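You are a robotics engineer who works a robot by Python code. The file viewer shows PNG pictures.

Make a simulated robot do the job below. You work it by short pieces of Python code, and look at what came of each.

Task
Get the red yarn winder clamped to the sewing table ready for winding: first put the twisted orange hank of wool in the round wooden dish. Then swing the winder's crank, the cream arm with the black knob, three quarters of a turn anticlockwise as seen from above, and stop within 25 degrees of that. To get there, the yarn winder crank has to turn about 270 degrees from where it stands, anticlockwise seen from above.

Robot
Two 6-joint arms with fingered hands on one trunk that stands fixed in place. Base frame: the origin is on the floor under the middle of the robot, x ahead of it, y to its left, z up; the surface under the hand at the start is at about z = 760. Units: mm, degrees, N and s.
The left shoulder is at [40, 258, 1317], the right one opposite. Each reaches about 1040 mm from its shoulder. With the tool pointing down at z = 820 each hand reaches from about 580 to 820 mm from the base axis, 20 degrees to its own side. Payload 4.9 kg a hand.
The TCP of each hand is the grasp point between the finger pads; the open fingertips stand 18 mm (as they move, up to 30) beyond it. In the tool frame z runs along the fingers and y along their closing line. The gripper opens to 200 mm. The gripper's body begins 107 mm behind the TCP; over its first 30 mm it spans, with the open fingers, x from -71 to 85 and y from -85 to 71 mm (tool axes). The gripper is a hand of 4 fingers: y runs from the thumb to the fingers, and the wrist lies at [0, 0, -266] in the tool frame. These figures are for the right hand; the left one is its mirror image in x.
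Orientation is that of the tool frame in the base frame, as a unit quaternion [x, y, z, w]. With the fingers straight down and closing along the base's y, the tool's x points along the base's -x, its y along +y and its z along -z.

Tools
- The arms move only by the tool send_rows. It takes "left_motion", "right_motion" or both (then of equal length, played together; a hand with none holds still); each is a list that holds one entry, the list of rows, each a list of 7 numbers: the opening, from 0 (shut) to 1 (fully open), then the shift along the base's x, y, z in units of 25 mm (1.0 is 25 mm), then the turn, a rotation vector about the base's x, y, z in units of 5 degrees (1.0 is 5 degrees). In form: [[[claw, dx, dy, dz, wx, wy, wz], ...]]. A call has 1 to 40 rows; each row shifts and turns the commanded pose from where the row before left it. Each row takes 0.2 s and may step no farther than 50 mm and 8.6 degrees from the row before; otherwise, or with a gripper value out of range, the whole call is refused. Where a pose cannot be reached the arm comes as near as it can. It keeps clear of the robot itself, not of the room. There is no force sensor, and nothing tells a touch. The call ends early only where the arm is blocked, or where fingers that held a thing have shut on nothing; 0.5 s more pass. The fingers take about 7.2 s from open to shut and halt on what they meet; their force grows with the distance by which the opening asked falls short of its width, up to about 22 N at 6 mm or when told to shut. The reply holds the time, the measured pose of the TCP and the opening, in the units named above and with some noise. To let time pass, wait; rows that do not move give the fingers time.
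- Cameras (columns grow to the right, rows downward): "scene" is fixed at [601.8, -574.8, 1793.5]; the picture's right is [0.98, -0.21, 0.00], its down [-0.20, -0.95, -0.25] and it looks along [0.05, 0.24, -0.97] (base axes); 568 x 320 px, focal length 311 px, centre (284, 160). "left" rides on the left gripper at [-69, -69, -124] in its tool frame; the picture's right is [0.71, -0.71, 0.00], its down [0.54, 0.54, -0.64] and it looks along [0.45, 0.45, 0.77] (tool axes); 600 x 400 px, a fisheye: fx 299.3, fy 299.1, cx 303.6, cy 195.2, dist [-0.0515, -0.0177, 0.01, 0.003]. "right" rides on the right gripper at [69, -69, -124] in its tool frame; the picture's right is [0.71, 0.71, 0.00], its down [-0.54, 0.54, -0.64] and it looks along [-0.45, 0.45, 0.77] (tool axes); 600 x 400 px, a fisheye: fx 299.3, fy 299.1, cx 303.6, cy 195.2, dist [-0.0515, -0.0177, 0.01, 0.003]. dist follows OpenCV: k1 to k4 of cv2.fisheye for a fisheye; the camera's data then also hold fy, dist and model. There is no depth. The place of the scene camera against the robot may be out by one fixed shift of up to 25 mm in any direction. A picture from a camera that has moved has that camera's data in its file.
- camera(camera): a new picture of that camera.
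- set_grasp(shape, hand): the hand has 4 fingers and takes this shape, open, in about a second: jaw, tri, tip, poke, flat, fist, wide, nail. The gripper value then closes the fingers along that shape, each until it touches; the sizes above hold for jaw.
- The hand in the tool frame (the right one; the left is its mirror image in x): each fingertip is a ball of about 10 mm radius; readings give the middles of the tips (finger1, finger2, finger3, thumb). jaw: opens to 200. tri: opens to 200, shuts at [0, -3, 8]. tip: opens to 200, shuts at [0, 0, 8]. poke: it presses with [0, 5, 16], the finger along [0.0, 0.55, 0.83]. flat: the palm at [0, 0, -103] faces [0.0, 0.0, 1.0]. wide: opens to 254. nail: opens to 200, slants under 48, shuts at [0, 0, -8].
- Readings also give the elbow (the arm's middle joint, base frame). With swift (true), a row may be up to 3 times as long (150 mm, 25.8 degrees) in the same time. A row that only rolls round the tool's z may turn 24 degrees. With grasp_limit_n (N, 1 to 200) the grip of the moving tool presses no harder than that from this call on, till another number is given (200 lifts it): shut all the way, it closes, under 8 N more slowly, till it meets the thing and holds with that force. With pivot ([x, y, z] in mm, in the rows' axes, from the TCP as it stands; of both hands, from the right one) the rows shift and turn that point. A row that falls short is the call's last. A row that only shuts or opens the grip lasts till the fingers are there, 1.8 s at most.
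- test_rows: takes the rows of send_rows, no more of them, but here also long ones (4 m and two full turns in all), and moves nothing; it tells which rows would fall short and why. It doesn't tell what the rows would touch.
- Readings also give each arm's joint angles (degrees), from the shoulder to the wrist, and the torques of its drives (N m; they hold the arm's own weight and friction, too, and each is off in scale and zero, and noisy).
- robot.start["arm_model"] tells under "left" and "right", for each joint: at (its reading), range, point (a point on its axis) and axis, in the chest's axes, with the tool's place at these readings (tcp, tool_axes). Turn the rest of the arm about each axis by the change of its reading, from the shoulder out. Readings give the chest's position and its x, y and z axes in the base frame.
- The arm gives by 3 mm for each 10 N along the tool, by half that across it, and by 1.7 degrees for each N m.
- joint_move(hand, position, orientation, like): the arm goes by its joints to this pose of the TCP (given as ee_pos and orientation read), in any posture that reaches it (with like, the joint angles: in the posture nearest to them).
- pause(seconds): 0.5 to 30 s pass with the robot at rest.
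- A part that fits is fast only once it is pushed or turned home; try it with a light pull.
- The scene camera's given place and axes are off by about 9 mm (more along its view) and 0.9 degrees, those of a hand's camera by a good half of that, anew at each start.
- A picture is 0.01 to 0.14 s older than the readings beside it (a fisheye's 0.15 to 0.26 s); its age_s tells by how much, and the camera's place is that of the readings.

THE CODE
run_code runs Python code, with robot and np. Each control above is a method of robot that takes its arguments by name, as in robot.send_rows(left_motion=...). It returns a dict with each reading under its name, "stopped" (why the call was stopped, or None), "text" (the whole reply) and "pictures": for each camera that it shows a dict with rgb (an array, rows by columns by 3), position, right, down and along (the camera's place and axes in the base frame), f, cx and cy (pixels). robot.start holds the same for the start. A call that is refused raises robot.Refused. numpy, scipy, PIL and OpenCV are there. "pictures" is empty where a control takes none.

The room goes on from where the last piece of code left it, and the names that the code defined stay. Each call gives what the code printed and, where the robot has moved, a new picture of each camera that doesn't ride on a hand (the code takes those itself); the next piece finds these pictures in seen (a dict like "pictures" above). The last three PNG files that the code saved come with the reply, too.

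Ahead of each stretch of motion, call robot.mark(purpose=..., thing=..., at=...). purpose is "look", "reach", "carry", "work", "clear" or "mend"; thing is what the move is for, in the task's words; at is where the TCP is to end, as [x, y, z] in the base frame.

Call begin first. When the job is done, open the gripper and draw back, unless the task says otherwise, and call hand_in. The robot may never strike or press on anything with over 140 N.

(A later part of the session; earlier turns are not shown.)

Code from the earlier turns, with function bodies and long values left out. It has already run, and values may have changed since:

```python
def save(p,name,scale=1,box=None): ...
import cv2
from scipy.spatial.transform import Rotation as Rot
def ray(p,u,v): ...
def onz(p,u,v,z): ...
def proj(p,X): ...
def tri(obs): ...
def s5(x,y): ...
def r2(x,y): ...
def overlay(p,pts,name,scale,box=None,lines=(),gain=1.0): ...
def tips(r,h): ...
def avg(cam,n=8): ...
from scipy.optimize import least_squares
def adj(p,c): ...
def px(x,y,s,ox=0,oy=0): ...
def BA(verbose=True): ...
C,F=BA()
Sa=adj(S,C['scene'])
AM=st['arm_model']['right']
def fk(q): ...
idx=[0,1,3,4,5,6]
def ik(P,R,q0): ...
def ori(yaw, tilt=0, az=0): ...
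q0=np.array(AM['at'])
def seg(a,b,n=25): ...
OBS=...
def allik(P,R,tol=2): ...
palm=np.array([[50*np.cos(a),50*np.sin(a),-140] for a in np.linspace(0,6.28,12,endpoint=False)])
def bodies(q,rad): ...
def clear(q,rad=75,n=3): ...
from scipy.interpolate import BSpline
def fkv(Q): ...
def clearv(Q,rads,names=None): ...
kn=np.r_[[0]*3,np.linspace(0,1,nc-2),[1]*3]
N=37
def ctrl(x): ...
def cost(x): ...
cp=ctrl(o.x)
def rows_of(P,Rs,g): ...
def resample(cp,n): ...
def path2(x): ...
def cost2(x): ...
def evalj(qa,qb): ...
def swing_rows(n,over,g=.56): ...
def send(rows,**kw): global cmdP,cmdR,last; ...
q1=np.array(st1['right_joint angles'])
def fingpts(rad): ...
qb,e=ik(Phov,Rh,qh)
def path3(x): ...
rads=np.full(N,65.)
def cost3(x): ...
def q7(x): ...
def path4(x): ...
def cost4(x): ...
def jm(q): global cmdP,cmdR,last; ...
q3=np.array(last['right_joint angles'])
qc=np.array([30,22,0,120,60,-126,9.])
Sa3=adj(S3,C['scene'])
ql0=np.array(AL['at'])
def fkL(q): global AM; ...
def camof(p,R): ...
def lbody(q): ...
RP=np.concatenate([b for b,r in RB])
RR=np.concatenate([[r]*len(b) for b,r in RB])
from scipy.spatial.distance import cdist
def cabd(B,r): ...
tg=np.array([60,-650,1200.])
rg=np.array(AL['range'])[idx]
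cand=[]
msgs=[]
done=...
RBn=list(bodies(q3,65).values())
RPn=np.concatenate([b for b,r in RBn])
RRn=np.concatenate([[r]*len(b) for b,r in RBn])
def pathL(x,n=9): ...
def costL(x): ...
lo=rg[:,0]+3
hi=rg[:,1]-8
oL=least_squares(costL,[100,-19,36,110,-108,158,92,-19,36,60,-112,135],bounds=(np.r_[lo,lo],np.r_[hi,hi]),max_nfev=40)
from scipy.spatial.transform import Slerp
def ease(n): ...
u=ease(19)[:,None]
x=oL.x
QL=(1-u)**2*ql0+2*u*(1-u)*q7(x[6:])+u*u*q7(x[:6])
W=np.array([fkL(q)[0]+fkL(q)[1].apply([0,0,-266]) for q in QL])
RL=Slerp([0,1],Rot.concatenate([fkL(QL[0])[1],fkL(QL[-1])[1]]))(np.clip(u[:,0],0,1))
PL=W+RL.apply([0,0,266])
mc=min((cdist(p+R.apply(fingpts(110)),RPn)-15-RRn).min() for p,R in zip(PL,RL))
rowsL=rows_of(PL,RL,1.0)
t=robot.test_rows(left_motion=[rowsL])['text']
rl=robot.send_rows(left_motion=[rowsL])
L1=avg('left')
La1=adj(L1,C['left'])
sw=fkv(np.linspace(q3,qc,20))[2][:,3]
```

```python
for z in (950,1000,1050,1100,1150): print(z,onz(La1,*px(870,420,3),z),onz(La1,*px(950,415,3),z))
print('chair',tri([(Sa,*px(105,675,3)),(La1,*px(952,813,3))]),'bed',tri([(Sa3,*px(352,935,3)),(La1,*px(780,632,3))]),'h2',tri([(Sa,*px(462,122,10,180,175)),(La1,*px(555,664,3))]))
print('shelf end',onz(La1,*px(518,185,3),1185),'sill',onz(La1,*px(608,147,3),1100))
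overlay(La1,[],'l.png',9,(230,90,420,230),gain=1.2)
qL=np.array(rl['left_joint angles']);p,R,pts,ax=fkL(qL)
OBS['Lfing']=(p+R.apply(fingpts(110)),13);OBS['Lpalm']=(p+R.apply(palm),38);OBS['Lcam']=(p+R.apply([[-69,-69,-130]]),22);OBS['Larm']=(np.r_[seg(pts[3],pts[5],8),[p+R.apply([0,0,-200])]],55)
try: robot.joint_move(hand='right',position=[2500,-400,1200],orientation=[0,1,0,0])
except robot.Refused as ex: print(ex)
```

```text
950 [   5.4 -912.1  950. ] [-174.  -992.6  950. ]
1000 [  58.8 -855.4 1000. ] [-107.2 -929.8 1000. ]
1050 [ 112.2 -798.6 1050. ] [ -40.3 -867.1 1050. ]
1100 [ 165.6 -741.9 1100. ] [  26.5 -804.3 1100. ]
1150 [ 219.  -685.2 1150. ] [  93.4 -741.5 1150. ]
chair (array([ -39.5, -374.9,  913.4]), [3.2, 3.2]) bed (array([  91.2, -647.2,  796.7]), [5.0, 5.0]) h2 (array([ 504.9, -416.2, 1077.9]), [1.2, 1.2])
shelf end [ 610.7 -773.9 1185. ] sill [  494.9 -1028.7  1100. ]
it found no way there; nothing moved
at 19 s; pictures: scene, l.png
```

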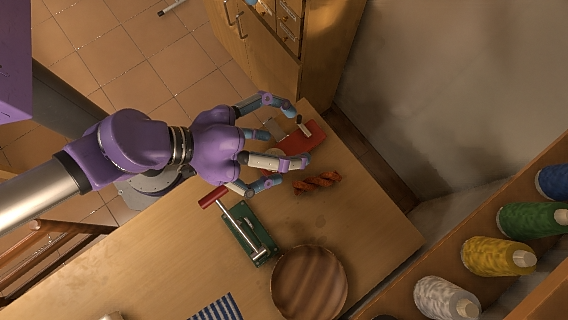

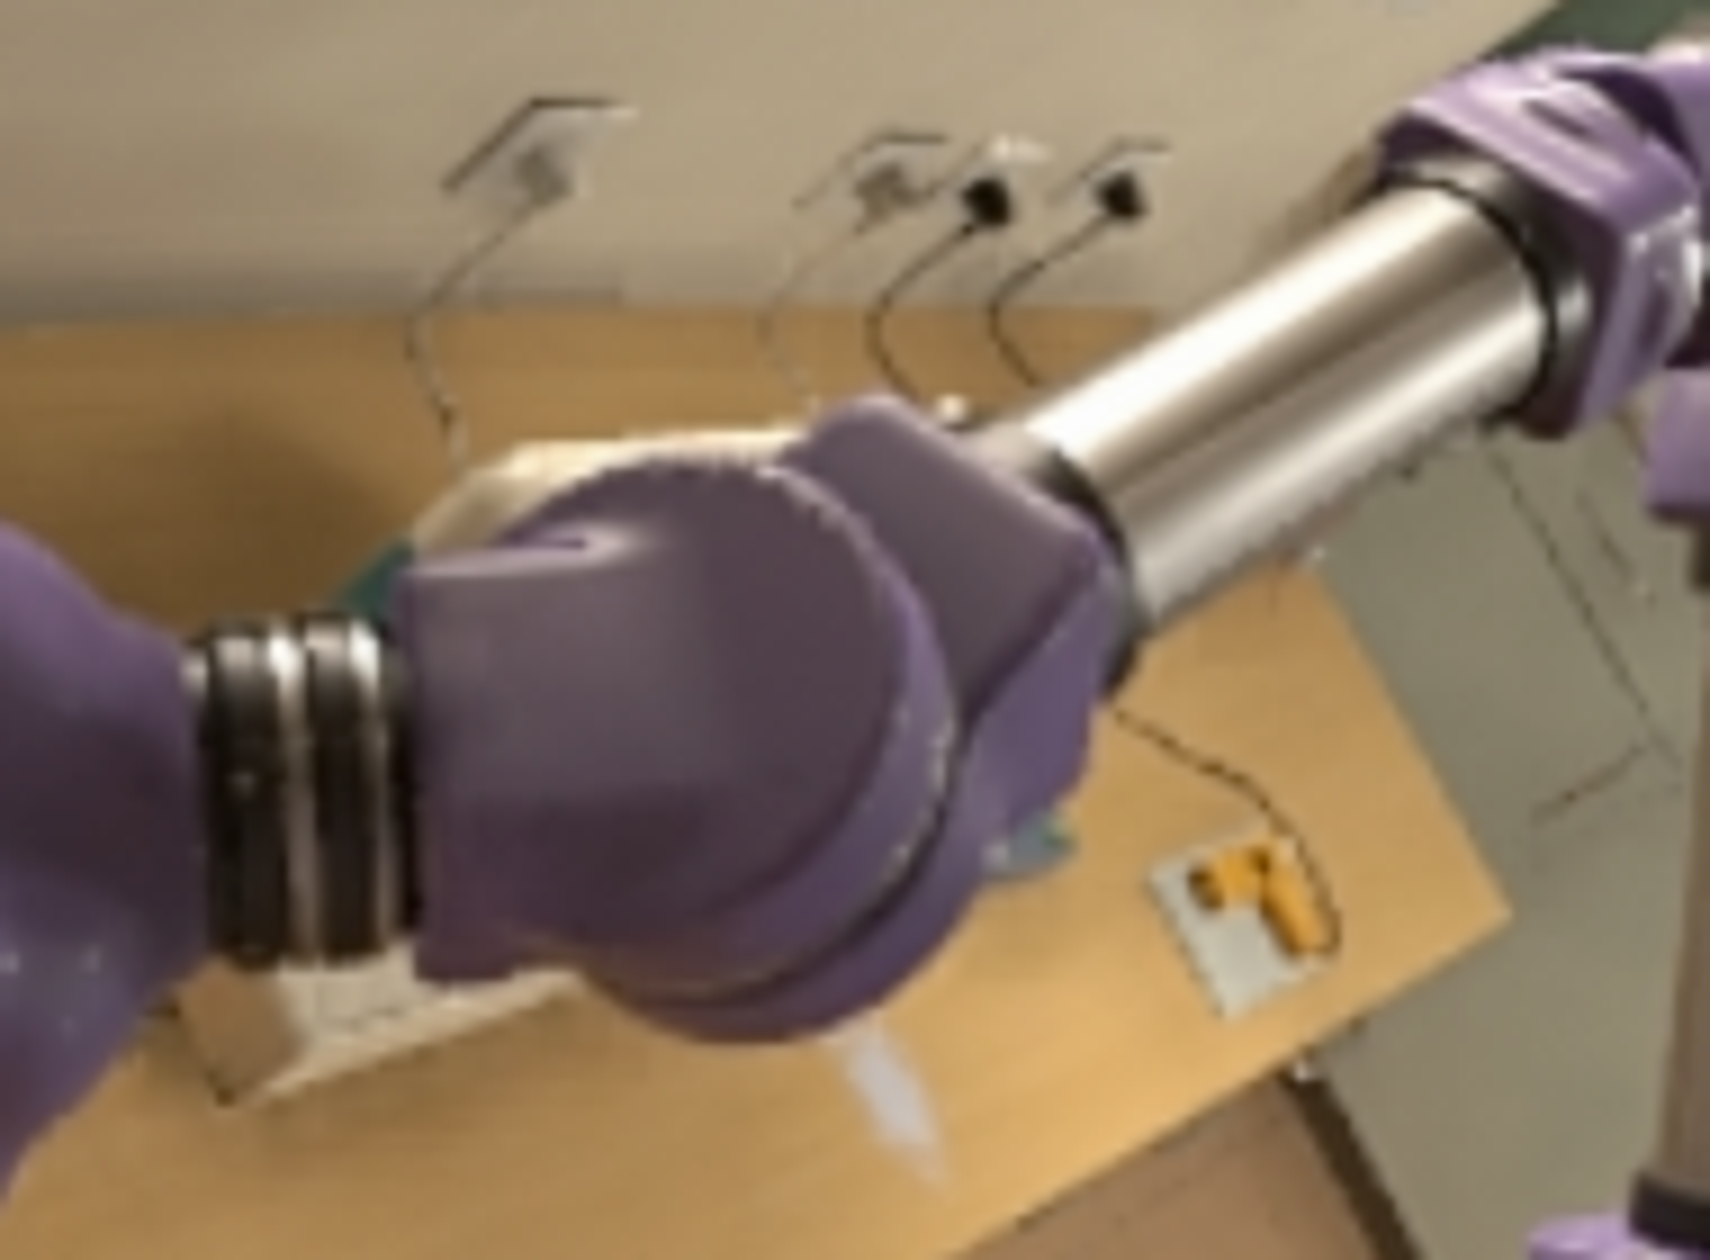

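```python
q3=np.array(rl['right_joint angles'])
OBS['handle']=(seg(F['h1']+[1,-1,4],F['h2']+[1,-1,4]),13)
done=False;msgs=[]
for qq in [qc,np.array([26,19,0,124,53,-115,20.]),np.array([23,24,0,126,41,-100,40.]),np.array([25,28,0,121,40,-100,10.])]:
    print(evalj(q3,qq))
    p,R,_,_=fk(qq)
    robot.mark(purpose='mend',thing='twisted orange hank of wool',at=p.round().tolist())
    for kw in (dict(like=qq.tolist()),{}):
        try:
            last=robot.joint_move(hand='right',position=p.tolist(),orientation=R.as_quat().tolist(),**kw);done=True;cmdP,cmdR=p,R;print(last['text']);break
        except robot.Refused as ex: msgs.append(str(ex))
    if done: break
print(done,len(msgs),set(msgs))
```

```text
(array([ 67.,  83., 166., 234., 102., 231., 323., 292., 112.]), 109, 2, array([ 671., -360., 1235.]), 280)
(array([ 61.,  80., 169., 238.,  92., 221., 318., 281., 137.]), 77, 3, array([ 674., -324., 1227.]), 243)
(array([ 78.,  99., 190., 262.,  96., 228., 318., 287., 143.]), 68, 0, array([ 683., -361., 1233.]), 172)
(array([ 73.,  97., 194., 272., 116., 250., 330., 309., 114.]), 86, 0, array([ 699., -389., 1247.]), 203)
False 8 {'it found no way there; nothing moved'}
at 19 s; pictures: scene
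```

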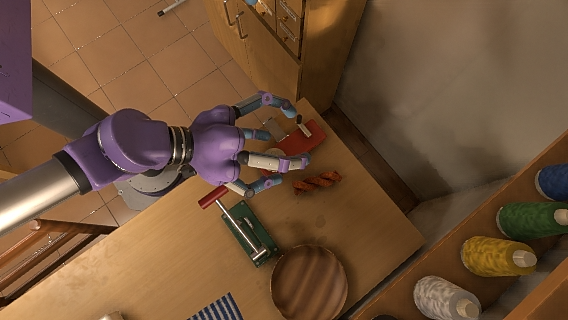

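```python
print(robot.test_rows(right_motion=[[[.56,0,-.3,0,0,0,0]]*8])['text'])
def jac(q):
    p,R,pts,ax=fkv(q[None]);p=p[0];R=R[0];pts=pts[0][idx];ax=ax[0][idx]
    return p,R,np.r_[np.cross(ax,p-pts).T,ax.T]
def simik(q,P,Rs,w,lam,iters,sub=2,post=0,qrest=None,maxstep=.3):
    q=q.copy();rgR=np.array(AM['range']);out=[q.copy()]
    for i in range(len(P)-1):
        dr=(Rs[i+1]*Rs[i].inv()).as_rotvec()
        for s in range(1,sub+1):
            Pt=P[i]+(P[i+1]-P[i])*s/sub;Rt=(Rot.from_rotvec(dr*s/sub)*Rs[i]).as_matrix()
            for k in range(iters):
                p,R,J=jac(q);E=Rt@R.T;e=np.r_[Pt-p,w*cv2.Rodrigues(E)[0].ravel()];J[3:]*=w
                if np.linalg.norm(e)<.1:break
                H=J.T@J+(lam**2+post**2)*np.eye(6);g=J.T@e
                if post: g=g+post**2*np.radians(qrest-q)[idx]
                d=np.linalg.solve(H,g);d*=min(1,maxstep/np.abs(d).max())
                q[idx]+=np.degrees(d);q=np.clip(q,rgR[:,0],rgR[:,1])
        out.append(q.copy())
    return np.array(out)
Qs=resample(cp,34);p,R,_,_=fkv(Qs);p[:,1]-=2.2*np.exp(-((Qs[:,1]-88)/12)**2)*(np.arange(35)>34/3);Rs=Rot.from_matrix(R)
print(q1)
for w in (100,150,300):
    for lam in (10,50):
        for it in (2,10):
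            for post in (0,5):
                o=simik(q0,p,Rs,w,lam,it,post=post,qrest=q0);print(w,lam,it,post,o[-1].round(),o[:,1].min().round())
```

```text
right hand would fall short: row 7, 8 (row 7: the arm can't take that pose from this posture; short by 4.0 mm and 0.0 degrees; no clear posture reaches the last pose from here; it does with the tool turned by [-6.0, 10.0, -9.0] degrees about the base axes)
right fingertips at the last pose, as now bent (base frame): [[616.0, -407.0, 1165.0], [667.0, -399.0, 1241.0], [671.0, -491.0, 1248.0], [619.0, -499.0, 1171.0]]
[-56.3 147.8   0.   93.8 -72.4  -7.  173.6]
100 10 2 0 [-66. 147.   0.  66. 164. -48. -26.] 93.0
100 10 2 5 [  39.   27.    0.   86. -164.  163.   54.] 23.0
100 10 10 0 [  52.    7.    0.   49.   34. -122.  -12.] 7.0
100 10 10 5 [  41.   25.    0.   82. -164.  159.   56.] 24.0
100 50 2 0 [-66. 147.   0.  68. -28.  42. 128.] 106.0
100 50 2 5 [-66. 147.   0.  70. -29.  41. 131.] 106.0
100 50 10 0 [-66. 147.   0.  71. 164. -40. -26.] 100.0
100 50 10 5 [-66. 147.   0.  67. -29.  44. 128.] 107.0
150 10 2 0 [-66. 147.   0.  66. 164. -49. -26.] 92.0
150 10 2 5 [-66. 147.   0.  67. 164. -47. -24.] 105.0
150 10 10 0 [  52.    7.    0.   49.   34. -122.  -12.] 7.0
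150 10 10 5 [  41.   27.    0.   82. -164.  164.   49.] 24.0
150 50 2 0 [-66. 147.   0.  81. 147. -29.  -5.] 107.0
150 50 2 5 [-65. 147.   0.  85. 130. -23.   9.] 107.0
150 50 10 0 [-66. 147.   0.  69. 164. -44. -25.] 99.0
150 50 10 5 [-66. 147.   0.  70. 164. -43. -24.] 106.0
300 10 2 0 [-66. 147.   0.  66. 164. -49. -26.] 92.0
300 10 2 5 [-66. 147.   0.  66. 164. -48. -26.] 104.0
300 10 10 0 [  52.    7.    0.   49.   34. -122.  -12.] 7.0
300 10 10 5 [-66. 147.   0.  66. 164. -49. -26.] 104.0
300 50 2 0 [-66. 147.   0.  68. 164. -47. -25.] 107.0
300 50 2 5 [-66. 147.   0.  68. 164. -46. -25.] 107.0
300 50 10 0 [-66. 147.   0.  67. 164. -48. -26.] 98.0
300 50 10 5 [-66. 147.   0.  68. 164. -47. -25.] 106.0
at 19 s; pictures: scene
```

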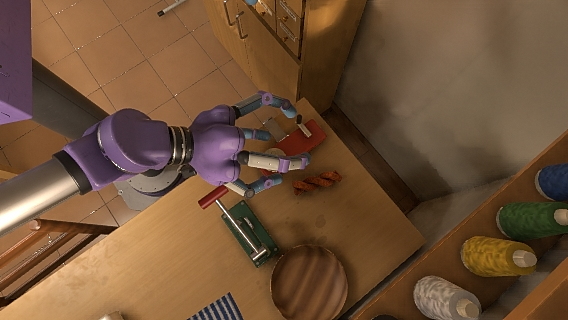

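```python
def weak(Q,w=200):
    p,R,pts,ax=fkv(Q);pts=pts[:,idx];ax=ax[:,idx]
    J=np.concatenate([np.cross(ax,p[:,None]-pts),ax*w],2).transpose(0,2,1)
    U,s,Vt=np.linalg.svd(J);v=Vt[:,-1];return v*-np.sign(v[:,1:2]),s[:,-1]
nc=8;Bm=BSpline(kn,np.eye(nc),3)(np.linspace(0,1,N))
def ctrl5(x):
    c=np.zeros((nc,7));c[0]=q3;c[-1]=qb;c[1:-1,idx]=x.reshape(-1,6);return c
thr=np.tile([75,75,70,45,70,70,70,70,100.],(N,1));thr[-9:,:2]=np.array([72,68,62,58,55,52,48,44,40])[:,None]
def cost5(x):
    Q=Bm@ctrl5(x);c,p,R=clearv(Q,rads);r=Rot.from_matrix(R)
    dp=np.diff(p,axis=0);dr=np.degrees((r[1:]*r[:-1].inv()).as_rotvec());dq=np.diff(Q,axis=0)[:,idx]
    Qm=(Q[1:]+Q[:-1])/2;v,s=weak(Qm);a=(v*dq).sum(1)/np.linalg.norm(dq,axis=1)
    wt=np.exp(-((Qm[:,1]-90)/24)**4)
    return np.r_[dp.ravel()/25,dr.ravel()/5,dq.ravel()/12,np.diff(dp,axis=0).ravel()/10,np.maximum(thr-c,0).ravel()/4,12*wt*np.maximum(a+.05,0),np.maximum(Q[1:,5]+35,0)/3]
x0=np.linspace(q3,qb,nc)[1:-1][:,idx].copy();x0[:,2]=[122,118,118,118,110,80];x0[:,1]=[118,100,70,30,12,7];x0[:,4]=[-60,-90,-80,-110,-130,-125];x0[:,0]=[5,15,20,28,34,42]
rgR=np.array(AM['range'])[idx]
o5=least_squares(cost5,x0.ravel(),max_nfev=80,bounds=(np.tile(rgR[:,0]+5,6),np.tile(rgR[:,1]-5,6)))
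cp5=ctrl5(o5.x);Q5=Bm@cp5;c,p,R=clearv(Q5,rads);r=Rot.from_matrix(R);v,s=weak(Q5)
print(o5.cost)
for i in range(N): print(i,Q5[i].round(),p[i].round(),(R[i][:,2]*10).round(),c[i].round()[[0,1,4,8]],round(np.degrees((r[i]*r[max(i-1,0)].inv()).magnitude()),1),(v[i]*10).round(),round(s[i]))
Qs=resample(cp5,34);p,R,_,_=fkv(Qs);Rs=Rot.from_matrix(R)
def robust(q,p,Rs):
    for off in (-2,0,2,4):
        res=[]
        pp=p.copy();pp[:,1]-=off*np.exp(-((Qs[:,1]-90)/20)**2)
        for w in (100,300):
            for lam in (3,10,30,60):
                for it in (2,10,30):
                    for post in (0,5):
                        res.append(int(simik(q,pp,Rs,w,lam,it,post=post,qrest=q0)[-1][1]<60))
        print(off,''.join(map(str,res)))
robust(q3,p,Rs)
```

```text
29.876123134814428
0 [ -7. 125.   0. 127.  57. -35.  44.] [ 637. -389. 1211.] [ 8. -0. -6.] [ 99. 110. 131. 204.] 0.0 [ 2. -5. -0.  4. -1. -7.] 33
1 [ -6. 125.   0. 126.  64. -35.  37.] [ 638. -395. 1221.] [ 8. -0. -6.] [111. 122. 127. 194.] 1.2 [ 2. -4. -0.  5. -1. -7.] 35
2 [ -4. 124.   0. 125.  68. -34.  32.] [ 640. -400. 1231.] [ 8.  0. -6.] [119. 131. 127. 185.] 0.8 [ 2. -4. -0.  5. -1. -7.] 36
3 [ -3. 121.   0. 124.  68. -34.  30.] [ 645. -403. 1239.] [ 8.  0. -6.] [123. 135. 123. 177.] 2.0 [ 2. -5. -0.  5. -2. -7.] 35
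4 [ -2. 117.   0. 124.  66. -35.  29.] [ 650. -406. 1246.] [ 9.  0. -5.] [122. 135. 122. 170.] 2.9 [ 2. -5. -0.  4. -2. -7.] 32
5 [ -1. 112.   0. 124.  63. -35.  30.] [ 657. -409. 1251.] [ 9.  1. -5.] [119. 132. 122. 163.] 3.7 [ 2. -5.  0.  4. -3. -7.] 27
6 [ -0. 107.   0. 123.  57. -35.  32.] [ 664. -410. 1254.] [ 9.  1. -4.] [112. 127. 124. 158.] 4.3 [ 2. -5.  0.  4. -3. -7.] 20
7 [  0. 100.   0. 123.  51. -35.  33.] [ 670. -411. 1256.] [ 9.  1. -4.] [104. 121. 126. 154.] 4.7 [ 2. -5.  0.  4. -3. -7.] 12
8 [  1.  94.   0. 123.  45. -35.  35.] [ 676. -411. 1257.] [10.  1. -3.] [ 95. 116. 128. 152.] 4.9 [ 2. -5.  0.  4. -3. -7.] 4
9 [  1.  87.   0. 123.  38. -35.  37.] [ 682. -409. 1257.] [10.  1. -2.] [ 87. 111. 131. 153.] 4.9 [ 2. -5. -0.  5. -3. -7.] 3
10 [  2.  80.   0. 123.  32. -35.  39.] [ 686. -408. 1256.] [10.  1. -2.] [ 81. 108. 133. 154.] 4.7 [ 2. -4. -0.  5. -3. -7.] 11
11 [  2.  74.   0. 123.  27. -35.  39.] [ 689. -406. 1254.] [10.  1. -1.] [ 77. 106. 135. 157.] 4.3 [ 2. -4. -0.  5. -2. -7.] 19
12 [  3.  67.   0. 123.  22. -36.  40.] [ 692. -405. 1252.] [10.  1. -0.] [ 75. 107. 138. 161.] 3.9 [ 2. -4. -0.  5. -2. -7.] 26
13 [  3.  61.   0. 123.  18. -37.  39.] [ 694. -405. 1249.] [10.  1. -0.] [ 75. 109. 141. 165.] 3.4 [ 2. -4. -0.  5. -3. -7.] 34
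14 [  4.  55.   0. 123.  16. -40.  38.] [ 697. -406. 1245.] [10.  0.  0.] [ 76. 109. 144. 169.] 2.9 [ 2. -5. -0.  4. -3. -7.] 42
15 [  6.  50.   0. 123.  16. -44.  36.] [ 699. -406. 1240.] [10. -0.  0.] [ 78. 106. 147. 172.] 2.6 [ 3. -5. -0.  4. -4. -6.] 50
16 [  7.  46.   0. 123.  17. -48.  33.] [ 702. -407. 1233.] [10. -1. -0.] [ 75. 100. 150. 173.] 2.7 [ 3. -5. -0.  3. -5. -6.] 58
17 [  9.  42.   0. 123.  19. -54.  30.] [ 705. -406. 1225.] [10. -1. -1.] [ 75.  97. 153. 174.] 3.1 [ 3. -6. -0.  1. -6. -5.] 64
18 [ 11.  38.   0. 123.  23. -60.  26.] [ 707. -402. 1215.] [10. -1. -1.] [ 75.  97. 150. 178.] 3.7 [ 3. -7. -0. -1. -6. -4.] 68
19 [ 13.  35.   0. 123.  26. -66.  22.] [ 709. -397. 1203.] [10. -1. -2.] [ 75.  98. 147. 183.] 4.3 [ 3. -7. -0. -2. -6. -3.] 70
20 [ 15.  31.   0. 122.  30. -72.  18.] [ 712. -391. 1190.] [10. -1. -3.] [ 75.  99. 144. 188.] 4.8 [ 2. -7. -0. -3. -6. -2.] 72
21 [ 17.  28.   0. 121.  33. -78.  14.] [ 714. -384. 1177.] [ 9. -1. -3.] [ 75. 101. 142. 193.] 5.0 [ 2. -7. -0. -4. -6. -1.] 74
22 [ 19.  25.   0. 119.  35. -84.  11.] [ 717. -379. 1162.] [ 9. -1. -4.] [ 76. 102. 142. 198.] 4.9 [ 2. -7. -0. -5. -5. -1.] 77
23 [ 20.  23.   0. 117.  36. -90.   8.] [ 720. -375. 1146.] [ 9. -1. -5.] [ 75. 100. 146. 202.] 4.7 [ 1. -6. -0. -8. -2. -2.] 79
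24 [ 22.  20.   0. 115.  37. -95.   6.] [ 724. -373. 1128.] [ 8. -1. -5.] [ 75.  96. 153. 207.] 4.7 [-1. -4.  0. -8.  2. -2.] 81
25 [ 24.  17.   0. 112.  37. -99.   4.] [ 729. -371. 1108.] [ 8. -1. -6.] [ 74.  91. 148. 212.] 4.7 [-2. -4.  1. -8.  4. -3.] 81
26 [  26.   15.    0.  109.   37. -103.    3.] [ 733. -370. 1088.] [ 8. -2. -6.] [ 75.  87. 140. 219.] 4.8 [-2. -3.  1. -8.  4. -3.] 81
27 [  27.   13.    0.  105.   36. -107.    2.] [ 737. -370. 1066.] [ 7. -2. -7.] [ 75.  84. 135. 219.] 5.0 [-2. -3.  1. -8.  5. -3.] 82
28 [  29.   11.    0.  101.   36. -110.    1.] [ 741. -369. 1044.] [ 6. -2. -8.] [ 75.  83. 132. 221.] 5.1 [-2. -2.  1. -8.  5. -3.] 83
29 [  31.    9.    0.   96.   35. -113.   -0.] [ 744. -369. 1022.] [ 6. -2. -8.] [ 73.  82. 133. 224.] 5.3 [-2. -2.  1. -7.  5. -3.] 84
30 [  33.    9.    0.   91.   36. -116.   -1.] [ 746. -370. 1001.] [ 5. -2. -8.] [ 69.  80. 138. 229.] 5.4 [-2. -2.  2. -7.  5. -3.] 86
31 [  36.    8.    0.   86.   36. -118.   -3.] [ 749. -372.  980.] [ 4. -2. -9.] [ 64.  74. 148. 235.] 5.5 [-2. -2.  2. -7.  5. -3.] 89
32 [  38.    8.    0.   80.   37. -120.   -4.] [ 750. -375.  959.] [ 3. -2. -9.] [ 60.  69. 162. 243.] 5.5 [-2. -2.  2. -7.  5. -3.] 93
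33 [  41.    7.    0.   73.   37. -121.   -6.] [ 752. -379.  939.] [ 3. -2. -9.] [ 56.  63. 179. 246.] 5.4 [-3. -1.  3. -6.  5. -3.] 98
34 [  44.    7.    0.   66.   36. -122.   -8.] [ 753. -384.  919.] [  2.  -2. -10.] [ 50.  59. 200. 243.] 5.3 [ 5. -1. -8. -1. -1.  1.] 97
35 [  47.    7.    0.   57.   35. -121.  -10.] [ 752. -389.  899.] [  1.  -2. -10.] [ 44.  58. 222. 242.] 5.1 [ 5. -1. -8. -2.  1. -1.] 83
36 [  51.    7.    0.   48.   33. -120.  -13.] [ 750. -392.  880.] [  0.  -2. -10.] [ 42.  61. 236. 246.] 5.0 [ 4. -0. -8. -2.  2. -1.] 65
-2 000000100000101010111010000000100000101010111010
0 101010101010111010111010101010101010101010111010
2 101010101010111010111010101010101010111010111010
4 101010101010111010111010101010101010111010111010
at 19 s; pictures: none, as the robot has not moved
```

```python
def cost6(x):
    Q=Bm@ctrl5(x);c,p,R=clearv(Q,rads);r=Rot.from_matrix(R)
    dp=np.diff(p,axis=0);dr=np.degrees((r[1:]*r[:-1].inv()).as_rotvec());dq=np.diff(Q,axis=0)[:,idx]
    Qm=(Q[1:]+Q[:-1])/2;v,s=weak(Qm);a=(v*dq).sum(1)/np.linalg.norm(dq,axis=1)
    wt=np.exp(-((Qm[:,1]-90)/24)**4)
    return np.r_[dp.ravel()/25,dr.ravel()/5,dq.ravel()/12,np.diff(dp,axis=0).ravel()/10,np.maximum(thr-c,0).ravel()/4,15*wt*np.maximum(a+.3,0),np.maximum(Q[3:,5]+45,0)/2]
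o6=least_squares(cost6,o5.x,max_nfev=80,bounds=(np.tile(rgR[:,0]+5,6),np.tile(rgR[:,1]-5,6)))
cp6=ctrl5(o6.x);print(o6.cost)
Qs=resample(cp6,28);c,p,R=clearv(Qs,np.full(len(Qs),65.));r=Rot.from_matrix(R)
for i in range(len(Qs)): print(i,Qs[i].round(),p[i].round(),(R[i][:,2]*10).round(),c[i].round()[[0,1,4,8]],round(np.degrees((r[i]*r[max(i-1,0)].inv()).magnitude()),1))
robust(q3,p,r)
k=int(np.argmax(Qs[:,1]<56));print(k)
for a in ((100,10,10,2,5),(300,3,30,2,5),(100,30,2,2,8)):
    o=simik(q3,p[:k+1],r[:k+1],*a,qrest=q0);print(o[-1],clearv(o,np.full(len(o),65.))[0].min(0))
```

```text
41.707029093230155
0 [ -7. 125.   0. 127.  57. -35.  44.] [ 637. -389. 1211.] [ 8. -0. -6.] [ 99. 110. 131. 204.] 0.0
1 [ -6. 116.   0. 129.  49. -39.  47.] [ 638. -382. 1215.] [ 9.  0. -5.] [ 89. 102. 127. 208.] 5.9
2 [ -5. 107.   0. 131.  40. -41.  51.] [ 640. -372. 1218.] [ 9.  1. -4.] [ 81.  95. 119. 214.] 6.4
3 [ -5. 100.   0. 132.  32. -42.  55.] [ 641. -363. 1222.] [ 9.  1. -3.] [ 76.  93. 112. 220.] 6.4
4 [ -6.  93.   0. 133.  24. -43.  59.] [ 641. -355. 1226.] [10.  1. -2.] [ 75.  95. 106. 226.] 6.4
5 [ -6.  87.   0. 134.  17. -44.  64.] [ 639. -348. 1230.] [10.  1. -2.] [ 79. 100. 102. 233.] 6.4
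6 [ -7.  81.   0. 135.   9. -45.  68.] [ 636. -342. 1235.] [10.  1. -1.] [ 82.  99. 101. 239.] 6.4
7 [ -8.  75.   0. 136.   2. -45.  73.] [ 631. -339. 1240.] [10.  1. -0.] [ 77.  95. 103. 245.] 6.4
8 [ -9.  69.   0. 137.  -4. -46.  77.] [ 624. -338. 1244.] [10.  1.  1.] [ 75.  93. 108. 250.] 6.4
9 [-10.  62.   0. 138. -10. -46.  80.] [ 616. -339. 1247.] [10.  0.  1.] [ 75.  90. 115. 256.] 6.4
10 [ -8.  54.   0. 138.  -7. -49.  75.] [ 613. -343. 1245.] [10. -0.  1.] [ 75.  89. 123. 261.] 5.3
11 [ -6.  52.   0. 138.   2. -53.  67.] [ 619. -345. 1237.] [10. -0.  1.] [ 76.  91. 122. 260.] 4.2
12 [ -3.  50.   0. 138.  12. -57.  58.] [ 626. -345. 1229.] [10. -0. -0.] [ 78.  93. 119. 257.] 4.9
13 [  0.  47.   0. 137.  21. -62.  50.] [ 634. -345. 1219.] [10. -0. -1.] [ 79.  96. 118. 253.] 5.5
14 [  5.  43.   0. 135.  30. -70.  41.] [ 644. -348. 1206.] [10. -0. -2.] [ 78.  97. 123. 247.] 6.3
15 [  9.  37.   0. 132.  37. -79.  33.] [ 655. -350. 1190.] [10. -1. -3.] [ 76.  98. 134. 241.] 6.4
16 [ 14.  30.   0. 129.  41. -88.  27.] [ 668. -349. 1172.] [ 9. -1. -4.] [ 75. 100. 136. 239.] 6.4
17 [ 18.  24.   0. 125.  44. -96.  22.] [ 680. -345. 1152.] [ 9. -1. -5.] [ 75. 103. 133. 239.] 6.4
18 [  21.   20.    0.  120.   45. -103.   18.] [ 693. -342. 1130.] [ 8. -1. -6.] [ 75. 106. 137. 240.] 6.4
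19 [  24.   16.    0.  115.   45. -108.   14.] [ 704. -342. 1106.] [ 8. -1. -6.] [ 75. 104. 141. 243.] 6.4
20 [  27.   13.    0.  110.   44. -113.   11.] [ 715. -344. 1080.] [ 7. -1. -7.] [ 76.  95. 129. 243.] 6.4
21 [  29.   11.    0.  104.   43. -116.    8.] [ 724. -348. 1053.] [ 6. -1. -8.] [ 76.  89. 124. 239.] 6.4
22 [  31.   10.    0.   98.   42. -119.    6.] [ 732. -354. 1025.] [ 5. -1. -8.] [ 73.  84. 125. 237.] 6.4
23 [  34.    9.    0.   91.   41. -121.    3.] [ 738. -360.  998.] [ 5. -2. -9.] [ 68.  77. 134. 239.] 6.4
24 [  37.    8.    0.   84.   41. -122.    0.] [ 743. -366.  972.] [ 4. -2. -9.] [ 61.  70. 149. 244.] 6.4
25 [  40.    8.    0.   76.   40. -123.   -3.] [ 747. -372.  947.] [ 3. -2. -9.] [ 57.  64. 170. 249.] 6.4
26 [  43.    7.    0.   67.   38. -123.   -6.] [ 750. -379.  922.] [  2.  -2. -10.] [ 50.  60. 195. 245.] 6.4
27 [  47.    7.    0.   57.   36. -122.   -9.] [ 751. -386.  899.] [  1.  -2. -10.] [ 44.  59. 221. 244.] 5.7
28 [  51.    7.    0.   48.   33. -120.  -13.] [ 750. -392.  880.] [  0.  -2. -10.] [ 42.  61. 236. 246.] 5.0
-2 010101110101111111111111000000100000111010111110
0 111111111111111111111111101010101010111110111111
2 111111111111111111111111101010101010111110111111
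4 111111111111111111111111101010111111111111111111
10
[-10.2  59.4   0.  138.  -11.1 -48.   82.8] [ 71.5  85.7 216.2 267.8 101.6 233.2 322.7 293.4 204. ]
[-27.3 121.5   0.  138.6  -5.  -84.9 155.5] [ 74.5  88.6 216.2 269.5 101.1 232.7 322.1 293.  204. ]
[-13.5  70.2   0.  137.4 -17.5 -48.6  98.4] [ 68.1  82.1 216.2 267.8 102.3 233.4 323.3 293.6 204. ]
at 19 s; pictures: none, as the robot has not moved
```

```python
OBS['machine']=(seg([91,-647,1060],[-270,-812,1060],13),5);OBS['chair']=(seg([-40,-375,913],[-350,-520,913],8),20)
thr=np.c_[thr[:,:8],np.full(N,80),np.full(N,80),thr[:,8]] if thr.shape[1]==9 else thr
o6=least_squares(cost6,o6.x,max_nfev=80,bounds=(np.tile(rgR[:,0]+5,6),np.tile(rgR[:,1]-5,6)))
cp6=ctrl5(o6.x);print(o6.cost)
Qs=resample(cp6,27);c,p6,R,=clearv(Qs,np.full(len(Qs),65.));r6=Rot.from_matrix(R)
for i in range(len(Qs)): print(i,Qs[i].round(),p6[i].round(),(R[i][:,2]*10).round(),c[i].round()[[0,1,4,8,9,10]],round(np.degrees((r6[i]*r6[max(i-1,0)].inv()).magnitude()),1))
robust(q3,p6,r6)
k=int(np.argmax(Qs[:,1]<58));print(k)
p6[:,1]-=2*np.exp(-((Qs[:,1]-90)/20)**2)
rows6=rows_of(p6,r6,.56)
print(robot.test_rows(right_motion=[rows6])['text'])
```

```text
83.55700259547473
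0 [ -7. 125.   0. 127.  57. -35.  44.] [ 637. -389. 1211.] [ 8. -0. -6.] [ 99. 110. 131. 376. 353. 204.] 0.0
1 [ -5. 115.   0. 132.  46. -40.  45.] [ 626. -360. 1217.] [ 9.  1. -5.] [ 92. 104. 117. 334. 353. 233.] 8.1
2 [ -5. 107.   0. 135.  34. -42.  49.] [ 626. -342. 1222.] [ 9.  1. -4.] [ 84.  97. 108. 300. 353. 234.] 7.2
3 [ -7. 100.   0. 136.  21. -43.  54.] [ 627. -329. 1229.] [10.  1. -2.] [ 77.  93. 102. 256. 353. 225.] 7.1
4 [ -9.  93.   0. 137.   8. -44.  59.] [ 624. -319. 1236.] [10.  2. -1.] [ 75.  93.  98. 214. 344. 226.] 7.1
5 [-11.  87.   0. 138.  -4. -45.  64.] [ 619. -313. 1245.] [10.  2. -0.] [ 75.  95.  97. 173. 330. 238.] 7.0
6 [-14.  81.   0. 138. -17. -45.  70.] [ 610. -310. 1252.] [10.  2.  1.] [ 76.  98.  96. 134. 316. 260.] 6.8
7 [-16.  75.   0. 139. -30. -45.  75.] [ 597. -310. 1259.] [10.  2.  2.] [ 78.  96.  95.  99. 290. 284.] 6.6
8 [-19.  68.   0. 139. -42. -45.  80.] [ 581. -312. 1264.] [9. 1. 3.] [ 77.  89. 101.  71. 261. 294.] 6.3
9 [-21.  61.   0. 139. -55. -45.  84.] [ 563. -316. 1267.] [9. 1. 4.] [ 73.  83. 114.  60. 228. 301.] 6.2
10 [-21.  50.   0. 139. -64. -44.  84.] [ 546. -333. 1276.] [ 9. -0.  5.] [ 72.  81. 127.  80. 160. 298.] 7.8
11 [-16.  44.   0. 139. -55. -45.  72.] [ 559. -357. 1287.] [ 9. -1.  5.] [ 75.  86. 122.  98. 124. 270.] 6.8
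12 [-11.  42.   0. 138. -42. -46.  61.] [ 578. -370. 1292.] [ 9. -2.  4.] [ 77.  93. 116. 102. 113. 250.] 4.7
13 [ -7.  40.   0. 138. -29. -48.  50.] [ 597. -377. 1292.] [ 9. -2.  3.] [ 82. 100. 110. 102. 110. 235.] 4.5
14 [ -2.  38.   0. 137. -17. -51.  40.] [ 617. -380. 1288.] [ 9. -2.  3.] [ 86. 107. 102. 109. 109. 223.] 5.1
15 [  2.  35.   0. 135.  -4. -56.  29.] [ 637. -381. 1275.] [10. -2.  2.] [ 86. 110.  97. 124. 109. 214.] 6.5
16 [  7.  30.   0. 132.   8. -63.  19.] [ 660. -380. 1250.] [10. -2.  0.] [ 83. 110. 104. 151. 114. 212.] 8.3
17 [ 11.  26.   0. 129.  17. -71.  12.] [ 681. -377. 1218.] [10. -2. -1.] [ 79. 107. 126. 180. 125. 216.] 8.6
18 [ 15.  22.   0. 124.  24. -80.   6.] [ 700. -373. 1184.] [ 9. -2. -3.] [ 76. 106. 133. 210. 142. 214.] 8.6
19 [ 19.  18.   0. 119.  28. -88.   2.] [ 717. -372. 1149.] [ 9. -2. -4.] [ 75. 106. 143. 237. 166. 211.] 8.6
20 [ 23.  15.   0. 113.  31. -96.  -0.] [ 732. -372. 1116.] [ 8. -2. -5.] [ 76.  98. 148. 262. 191. 211.] 8.6
21 [  27.   13.    0.  106.   32. -103.   -2.] [ 743. -374. 1082.] [ 7. -2. -6.] [ 78.  87. 134. 284. 217. 215.] 8.6
22 [  31.   11.    0.   99.   34. -109.   -3.] [ 751. -376. 1049.] [ 6. -2. -7.] [ 71.  82. 128. 300. 236. 211.] 8.6
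23 [  34.    9.    0.   91.   35. -114.   -4.] [ 755. -378. 1015.] [ 5. -2. -8.] [ 66.  74. 133. 310. 251. 215.] 8.6
24 [  38.    8.    0.   83.   36. -118.   -6.] [ 757. -381.  980.] [ 4. -2. -9.] [ 60.  67. 149. 319. 267. 226.] 8.6
25 [  41.    8.    0.   73.   36. -121.   -7.] [ 756. -384.  945.] [ 3. -2. -9.] [ 53.  61. 176. 327. 283. 239.] 8.6
26 [  46.    7.    0.   61.   35. -121.  -10.] [ 754. -389.  909.] [  1.  -2. -10.] [ 45.  58. 212. 338. 303. 240.] 8.5
27 [  51.    7.    0.   48.   33. -120.  -13.] [ 750. -392.  880.] [  0.  -2. -10.] [ 42.  61. 236. 349. 320. 246.] 7.2
-2 010101111101111111111111010101110101111111111111
0 111111111111111111111111111111111111111111111111
2 111111111111111111111111111111111111111111111111
4 111111111111111111111111111111111111111111111111
10
right hand would fall short: row 5, 6, 7, 8, 9, 10, 23, 24, 25, 26, 27 (row 5: the arm can't take that pose from this posture; short by 11.0 mm and 7.0 degrees; another posture of the arm reaches the last pose)
right fingertips at the last pose, as now bent (base frame): [[703.0, -350.0, 862.0], [795.0, -347.0, 863.0], [797.0, -437.0, 882.0], [705.0, -440.0, 882.0]]
at 19 s; pictures: scene
```

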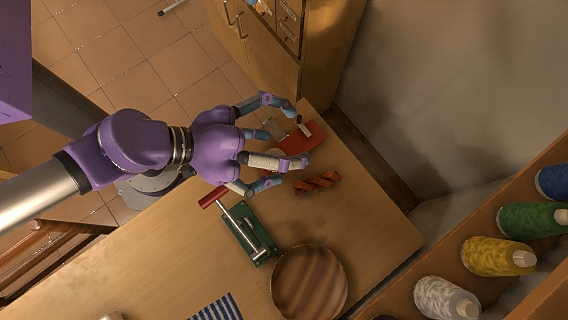

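```python
def tq(Qs,off=0,show=True):
    p,R,_,_=fkv(np.array(Qs));p[:,1]-=off*np.exp(-((np.array(Qs)[:,1]-90)/20)**2)
    t=robot.test_rows(right_motion=[rows_of(p,Rot.from_matrix(R),.56)])['text'].split('\n')[0]
    return t.replace('right hand would fall short: ','')
for name,c_ in (('cp5',cp5),('cp6',cp6)):
    for n in (24,30,35,40):
        Qs=resample(c_,n)
        print(name,n,Qs[:16,1].round())
        for off in (-2,0,2,4): print('   ',off,tq(Qs,off)[:170])
```

```text
cp5 24 [125. 125. 116. 107.  98.  89.  79.  69.  59.  49.  41.  35.  31.  27.
  22.  18.]
    -2 row 12, 13, 14, 15, 16, 17, 18, 19, 21, 22, 23, 24 (row 12: joint 2 at its end (1 is at the shoulder); short by 10.0 mm and 3.0 degrees; another posture of the arm reache
    0 every row is in reach
    2 every row is in reach
    4 row 5 (row 5: the arm can't take that pose from this posture; short by 5.0 mm and 5.0 degrees; another posture of the arm reaches the last pose)
cp5 30 [125. 125. 120. 113. 105.  98.  91.  83.  75.  67.  59.  51.  44.  38.
  34.  31.]
    -2 row 15, 16, 17, 18, 19, 20, 21, 22, 23, 24, 26, 28, 30 (row 15: joint 2 at its end (1 is at the shoulder); short by 8.0 mm and 2.0 degrees; another posture of the arm rea
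    0 every row is in reach
    2 every row is in reach
    4 row 6 (row 6: the arm can't take that pose from this posture; short by 4.0 mm and 4.0 degrees; another posture of the arm reaches the last pose)
cp5 35 [125. 126. 122. 116. 110. 103.  97.  91.  84.  77.  71.  64.  57.  50.
  44.  39.]
    -2 row 18, 19, 20, 21, 22, 23, 24, 25, 26, 27, 28, 29, 31, 33, 35 (row 18: joint 2 at its end (1 is at the shoulder); short by 16.0 mm and 5.0 degrees; another posture of th
    0 every row is in reach
    2 every row is in reach
    4 row 7 (row 7: the arm can't take that pose from this posture; short by 5.0 mm and 4.0 degrees; another posture of the arm reaches the last pose)
cp5 40 [125. 126. 124. 118. 113. 107. 102.  96.  91.  85.  79.  73.  67.  61.
  55.  49.]
    -2 row 20, 21, 22, 23, 24, 25, 26, 27, 28, 29, 30, 31, 32, 34, 36, 38, 40 (row 20: joint 2 at its end (1 is at the shoulder); short by 8.0 mm and 2.0 degrees; another postur
    0 every row is in reach
    2 every row is in reach
    4 row 8 (row 8: the arm can't take that pose from this posture; short by 4.0 mm and 3.0 degrees; another posture of the arm reaches the last pose)
cp6 24 [125. 114. 105.  97.  90.  83.  76.  69.  61.  49.  43.  41.  39.  36.
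  31.  26.]
    -2 row 15, 16, 17, 18, 19, 20, 21, 22, 23, 24 (row 15: joint 2 at its end (1 is at the shoulder); short by 43.0 mm and 10.0 degrees; another posture of the arm reaches the l
    0 every row is in reach
    2 every row is in reach
    4 row 4, 5, 6, 7, 8, 9, 10, 11 (row 4: the arm can't take that pose from this posture; short by 12.0 mm and 8.0 degrees; another posture of the arm reaches the last pose)
cp6 30 [125. 116. 108. 102.  96.  90.  85.  79.  73.  67.  61.  51.  45.  42.
  40.  39.]
    -2 row 18, 19, 20, 21, 22, 23, 24, 26, 28, 30 (row 18: joint 2 at its end (1 is at the shoulder); short by 22.0 mm and 5.0 degrees; another posture of the arm reaches the la
    0 every row is in reach
    2 every row is in reach
    4 row 4, 5, 6, 7, 8, 9, 10, 11, 25, 26, 27, 28, 29, 30 (row 4: the arm can't take that pose from this posture; short by 5.0 mm and 3.0 degrees; another posture of the arm r
cp6 35 [125. 117. 110. 105.  99.  94.  89.  85.  80.  75.  70.  65.  58.  50.
  45.  42.]
    -2 row 21, 22, 23, 24, 25, 26, 27, 28, 29, 31, 33, 35 (row 21: joint 2 at its end (1 is at the shoulder); short by 19.0 mm and 4.0 degrees; another posture of the arm reache
    0 every row is in reach
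    2 every row is in reach
    4 row 5, 6, 7, 8, 9, 10, 11, 12, 13, 29, 30, 31, 32, 33, 34, 35 (row 5: the arm can't take that pose from this posture; short by 7.0 mm and 4.0 degrees; another posture of 
cp6 40 [125. 118. 112. 107. 102.  97.  93.  89.  85.  80.  76.  72.  67.  62.
  56.  49.]
    -2 row 24, 25, 26, 27, 28, 29, 30, 31, 32, 33, 34, 36, 38, 40 (row 24: joint 2 at its end (1 is at the shoulder); short by 23.0 mm and 5.0 degrees; another posture of the ar
    0 every row is in reach
    2 every row is in reach
    4 row 6, 7, 8, 9, 10, 11, 12, 13, 14, 34, 35, 36, 37, 38, 39, 40 (row 6: the arm can't take that pose from this posture; short by 7.0 mm and 4.0 degrees; another posture of
at 19 s; pictures: scene
```

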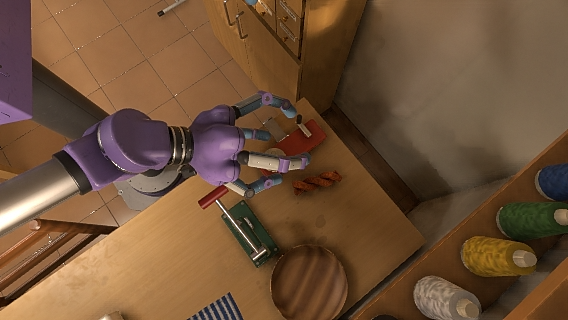

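```python
nc=10;kn=np.r_[[0]*3,np.linspace(0,1,nc-2),[1]*3];Bm=BSpline(kn,np.eye(nc),3)(np.linspace(0,1,N))
def cost7(x):
    Q=Bm@ctrl5(x);c,p,R=clearv(Q,rads);r=Rot.from_matrix(R)
    dp=np.diff(p,axis=0);dr=np.degrees((r[1:]*r[:-1].inv()).as_rotvec());dq=np.diff(Q,axis=0)[:,idx]
    Qm=(Q[1:]+Q[:-1])/2;v,s=weak(Qm);a=(v*dq).sum(1)/np.linalg.norm(dq,axis=1)
    wt=np.exp(-((Qm[:,1]-92)/18)**4)
    return np.r_[dp.ravel()/25,dr.ravel()/5,dq.ravel()/12,np.diff(dp,axis=0).ravel()/10,np.diff(dr,axis=0).ravel()/3,np.maximum(thr-c,0).ravel()/4,15*wt*np.maximum(a+.25,0),np.maximum(Q[3:,5]+42,0)/2,np.maximum(Q[:,3]-133,0)/2]
x0=np.linalg.lstsq(Bm,Q5,rcond=None)[0][1:-1][:,idx]
o7=least_squares(cost7,x0.ravel(),max_nfev=80,bounds=(np.tile(rgR[:,0]+5,8),np.tile(rgR[:,1]-5,8)))
cp7=ctrl5(o7.x);print(o7.cost)
Qs=resample(cp7,27);c,p7,R,=clearv(Qs,np.full(len(Qs),65.));r7=Rot.from_matrix(R)
for i in range(len(Qs)): print(i,Qs[i].round(),p7[i].round(),(R[i][:,2]*10).round(),c[i].round()[[0,1,4,8,9,10]],round(np.degrees((r7[i]*r7[max(i-1,0)].inv()).magnitude()),1))
robust(q3,p7,r7)
for off in (-1,0,.5,1,1.5,2,3): print('   ',off,tq(Qs,off)[:100])
```

```text
46.0377215453143
0 [ -7. 125.   0. 127.  57. -35.  44.] [ 637. -389. 1211.] [ 8. -0. -6.] [ 99. 110. 131. 376. 353. 204.] 0.0
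1 [ -2. 118.   0. 128.  64. -40.  34.] [ 632. -393. 1236.] [ 8.  0. -5.] [118. 129. 118. 351. 353. 194.] 2.0
2 [  1. 109.   0. 128.  57. -41.  35.] [ 642. -392. 1256.] [ 9.  0. -4.] [119. 132. 104. 314. 353. 187.] 6.9
3 [  1. 102.   0. 129.  47. -42.  40.] [ 652. -389. 1264.] [ 9.  1. -3.] [110. 126.  99. 275. 353. 183.] 7.1
4 [  1.  94.   0. 129.  37. -42.  45.] [ 660. -387. 1268.] [10.  1. -2.] [100. 119.  98. 226. 348. 182.] 7.0
5 [  0.  87.   0. 129.  27. -43.  50.] [ 663. -385. 1271.] [10.  1. -1.] [ 93. 116.  99. 176. 332. 182.] 7.1
6 [  0.  79.   0. 130.  18. -44.  55.] [ 664. -385. 1276.] [10.  1. -1.] [ 92. 118. 102. 130. 316. 182.] 7.1
7 [  1.  73.   0. 131.  14. -47.  59.] [ 663. -388. 1286.] [10.  0.  0.] [102. 128. 107.  94. 294. 180.] 7.1
8 [  5.  70.   0. 132.  18. -53.  62.] [ 660. -394. 1305.] [10. -0.  0.] [126. 149. 114.  77. 282. 175.] 7.0
9 [ 10.  69.   0. 133.  28. -61.  62.] [ 655. -399. 1320.] [10. -1. -0.] [150. 170. 114.  79. 286. 171.] 5.3
10 [ 14.  69.   0. 133.  39. -68.  61.] [ 649. -401. 1328.] [10. -1. -1.] [168. 187. 105.  84. 290. 170.] 4.5
11 [ 19.  69.   0. 133.  49. -75.  58.] [ 642. -403. 1331.] [10. -1. -2.] [171. 197. 103.  86. 293. 170.] 4.9
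12 [ 24.  64.   0. 132.  59. -85.  54.] [ 637. -406. 1327.] [10. -1. -3.] [168. 193. 108.  80. 286. 168.] 5.8
13 [ 28.  56.   0. 130.  65. -96.  47.] [ 641. -406. 1313.] [ 9. -1. -4.] [160. 185. 115.  79. 271. 166.] 6.0
14 [  30.   46.    0.  127.   66. -105.   40.] [ 652. -398. 1286.] [ 9. -1. -4.] [144. 172. 102. 107. 254. 170.] 6.4
15 [  30.   38.    0.  125.   63. -111.   34.] [ 662. -387. 1255.] [ 9. -1. -5.] [106. 142.  93. 144. 241. 182.] 5.2
16 [  29.   31.    0.  124.   60. -115.   28.] [ 669. -377. 1223.] [ 8. -1. -5.] [ 84. 118.  94. 179. 231. 198.] 4.4
17 [  28.   25.    0.  122.   56. -118.   24.] [ 674. -371. 1190.] [ 8. -1. -6.] [ 75. 106. 102. 210. 222. 212.] 4.3
18 [  27.   20.    0.  120.   52. -120.   20.] [ 680. -367. 1156.] [ 8. -1. -6.] [ 74. 102. 117. 237. 216. 218.] 4.6
19 [  27.   17.    0.  116.   49. -122.   16.] [ 686. -365. 1123.] [ 7. -2. -7.] [ 75.  99. 125. 259. 217. 224.] 5.1
20 [  28.   14.    0.  111.   47. -123.   12.] [ 696. -366. 1090.] [ 6. -2. -8.] [ 74.  94. 118. 277. 224. 232.] 5.6
21 [  30.   12.    0.  104.   46. -125.    9.] [ 708. -367. 1058.] [ 6. -2. -8.] [ 70.  85. 115. 292. 233. 230.] 6.1
22 [  33.   11.    0.   97.   45. -126.    6.] [ 720. -370. 1026.] [ 5. -2. -9.] [ 64.  75. 120. 302. 244. 228.] 6.4
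23 [  36.   10.    0.   89.   44. -126.    2.] [ 730. -375.  994.] [ 4. -2. -9.] [ 59.  66. 135. 310. 258. 232.] 6.7
24 [  39.    9.    0.   79.   42. -126.   -1.] [ 738. -379.  961.] [ 3. -2. -9.] [ 54.  60. 159. 320. 273. 243.] 7.0
25 [  43.    8.    0.   69.   40. -125.   -5.] [ 744. -384.  929.] [  2.  -2. -10.] [ 49.  57. 189. 329. 290. 241.] 6.8
26 [  47.    7.    0.   58.   36. -123.   -9.] [ 748. -388.  903.] [  1.  -2. -10.] [ 44.  58. 218. 339. 307. 242.] 5.7
27 [  51.    7.    0.   48.   33. -120.  -13.] [ 750. -392.  880.] [  0.  -2. -10.] [ 42.  61. 236. 349. 320. 246.] 4.8
-2 000000101000101010101010000000100000101010101010
0 101010101010101010101010101010101010101010101010
2 101010101010101010101010101010101010101010101010
4 101010101010101010101010101010101010101010101010
    -1 every row is in reach
    0 every row is in reach
    0.5 every row is in reach
    1 every row is in reach
    1.5 every row is in reach
    2 every row is in reach
    3 row 5, 6, 7, 8, 27 (row 5: the arm can't take that pose from this posture; short by 4.0 mm and 7.0 d
at 19 s; pictures: scene
```

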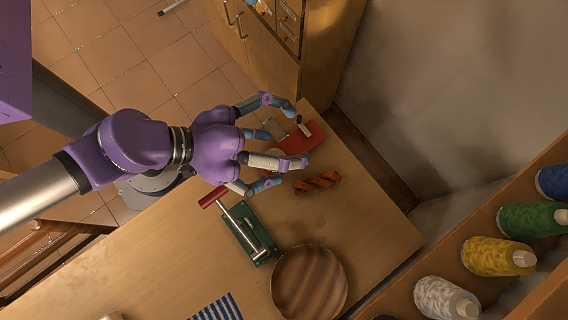

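```python
Qx=np.r_[Qs[:8],[[3,65,0,131,11,-50,61.]]]
c,p,R=clearv(Qx,np.full(len(Qx),65.));print(c.min(0))
p[:,1]-=1.2*np.exp(-((Qx[:,1]-90)/20)**2)
rows=rows_of(p,Rot.from_matrix(R),.56);print(np.linalg.norm(np.array(rows)[:,4:],axis=1)*5)
t=robot.test_rows(right_motion=[rows])['text'];print(t);assert t.startswith('every') and c.min()>50
robot.mark(purpose='mend',thing='twisted orange hank of wool',at=p[-1].round().tolist())
_=send(rows)
```

```text
[ 92.5 110.4 216.2 278.7  98.4 229.  298.4 287.   53.2 261.3 178.2]
[2.  6.9 7.1 7.  7.1 7.1 7.1 7.5]
every row is in reach
right fingertips at the last pose, as now bent (base frame): [[674.0, -332.0, 1274.0], [667.0, -373.0, 1356.0], [666.0, -455.0, 1315.0], [673.0, -414.0, 1232.0]]
stopped: None
time_s: 20.8
right_ee_pos: [661.5, -392.4, 1293.5]
right_orientation: [0.413, 0.548, 0.412, 0.599]
right_grip_width: 111.3
right_shape: jaw
right_fingertips: [[64.6, 0.0, 8.2], [0.2, 65.7, 7.9], [-64.6, 0.4, 8.1], [-0.4, -66.2, 8.5]]
right_joint angles: [3.3, 64.2, 0.0, 131.1, 11.6, -50.5, 60.1]
right_joint torques: [13.56, 17.79, 0.08, 5.49, -1.26, 0.05, 0.02]
right_elbow: [82.1, -592.4, 1153.2]
right joints allow a turn about the tool's z of: [110.0, -230.0]
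cmd [ 662.  -393.  1293.7] err [-0.5  0.6 -0.2] [-0.1  0.1 -0.1]
at 21 s; pictures: scene
```

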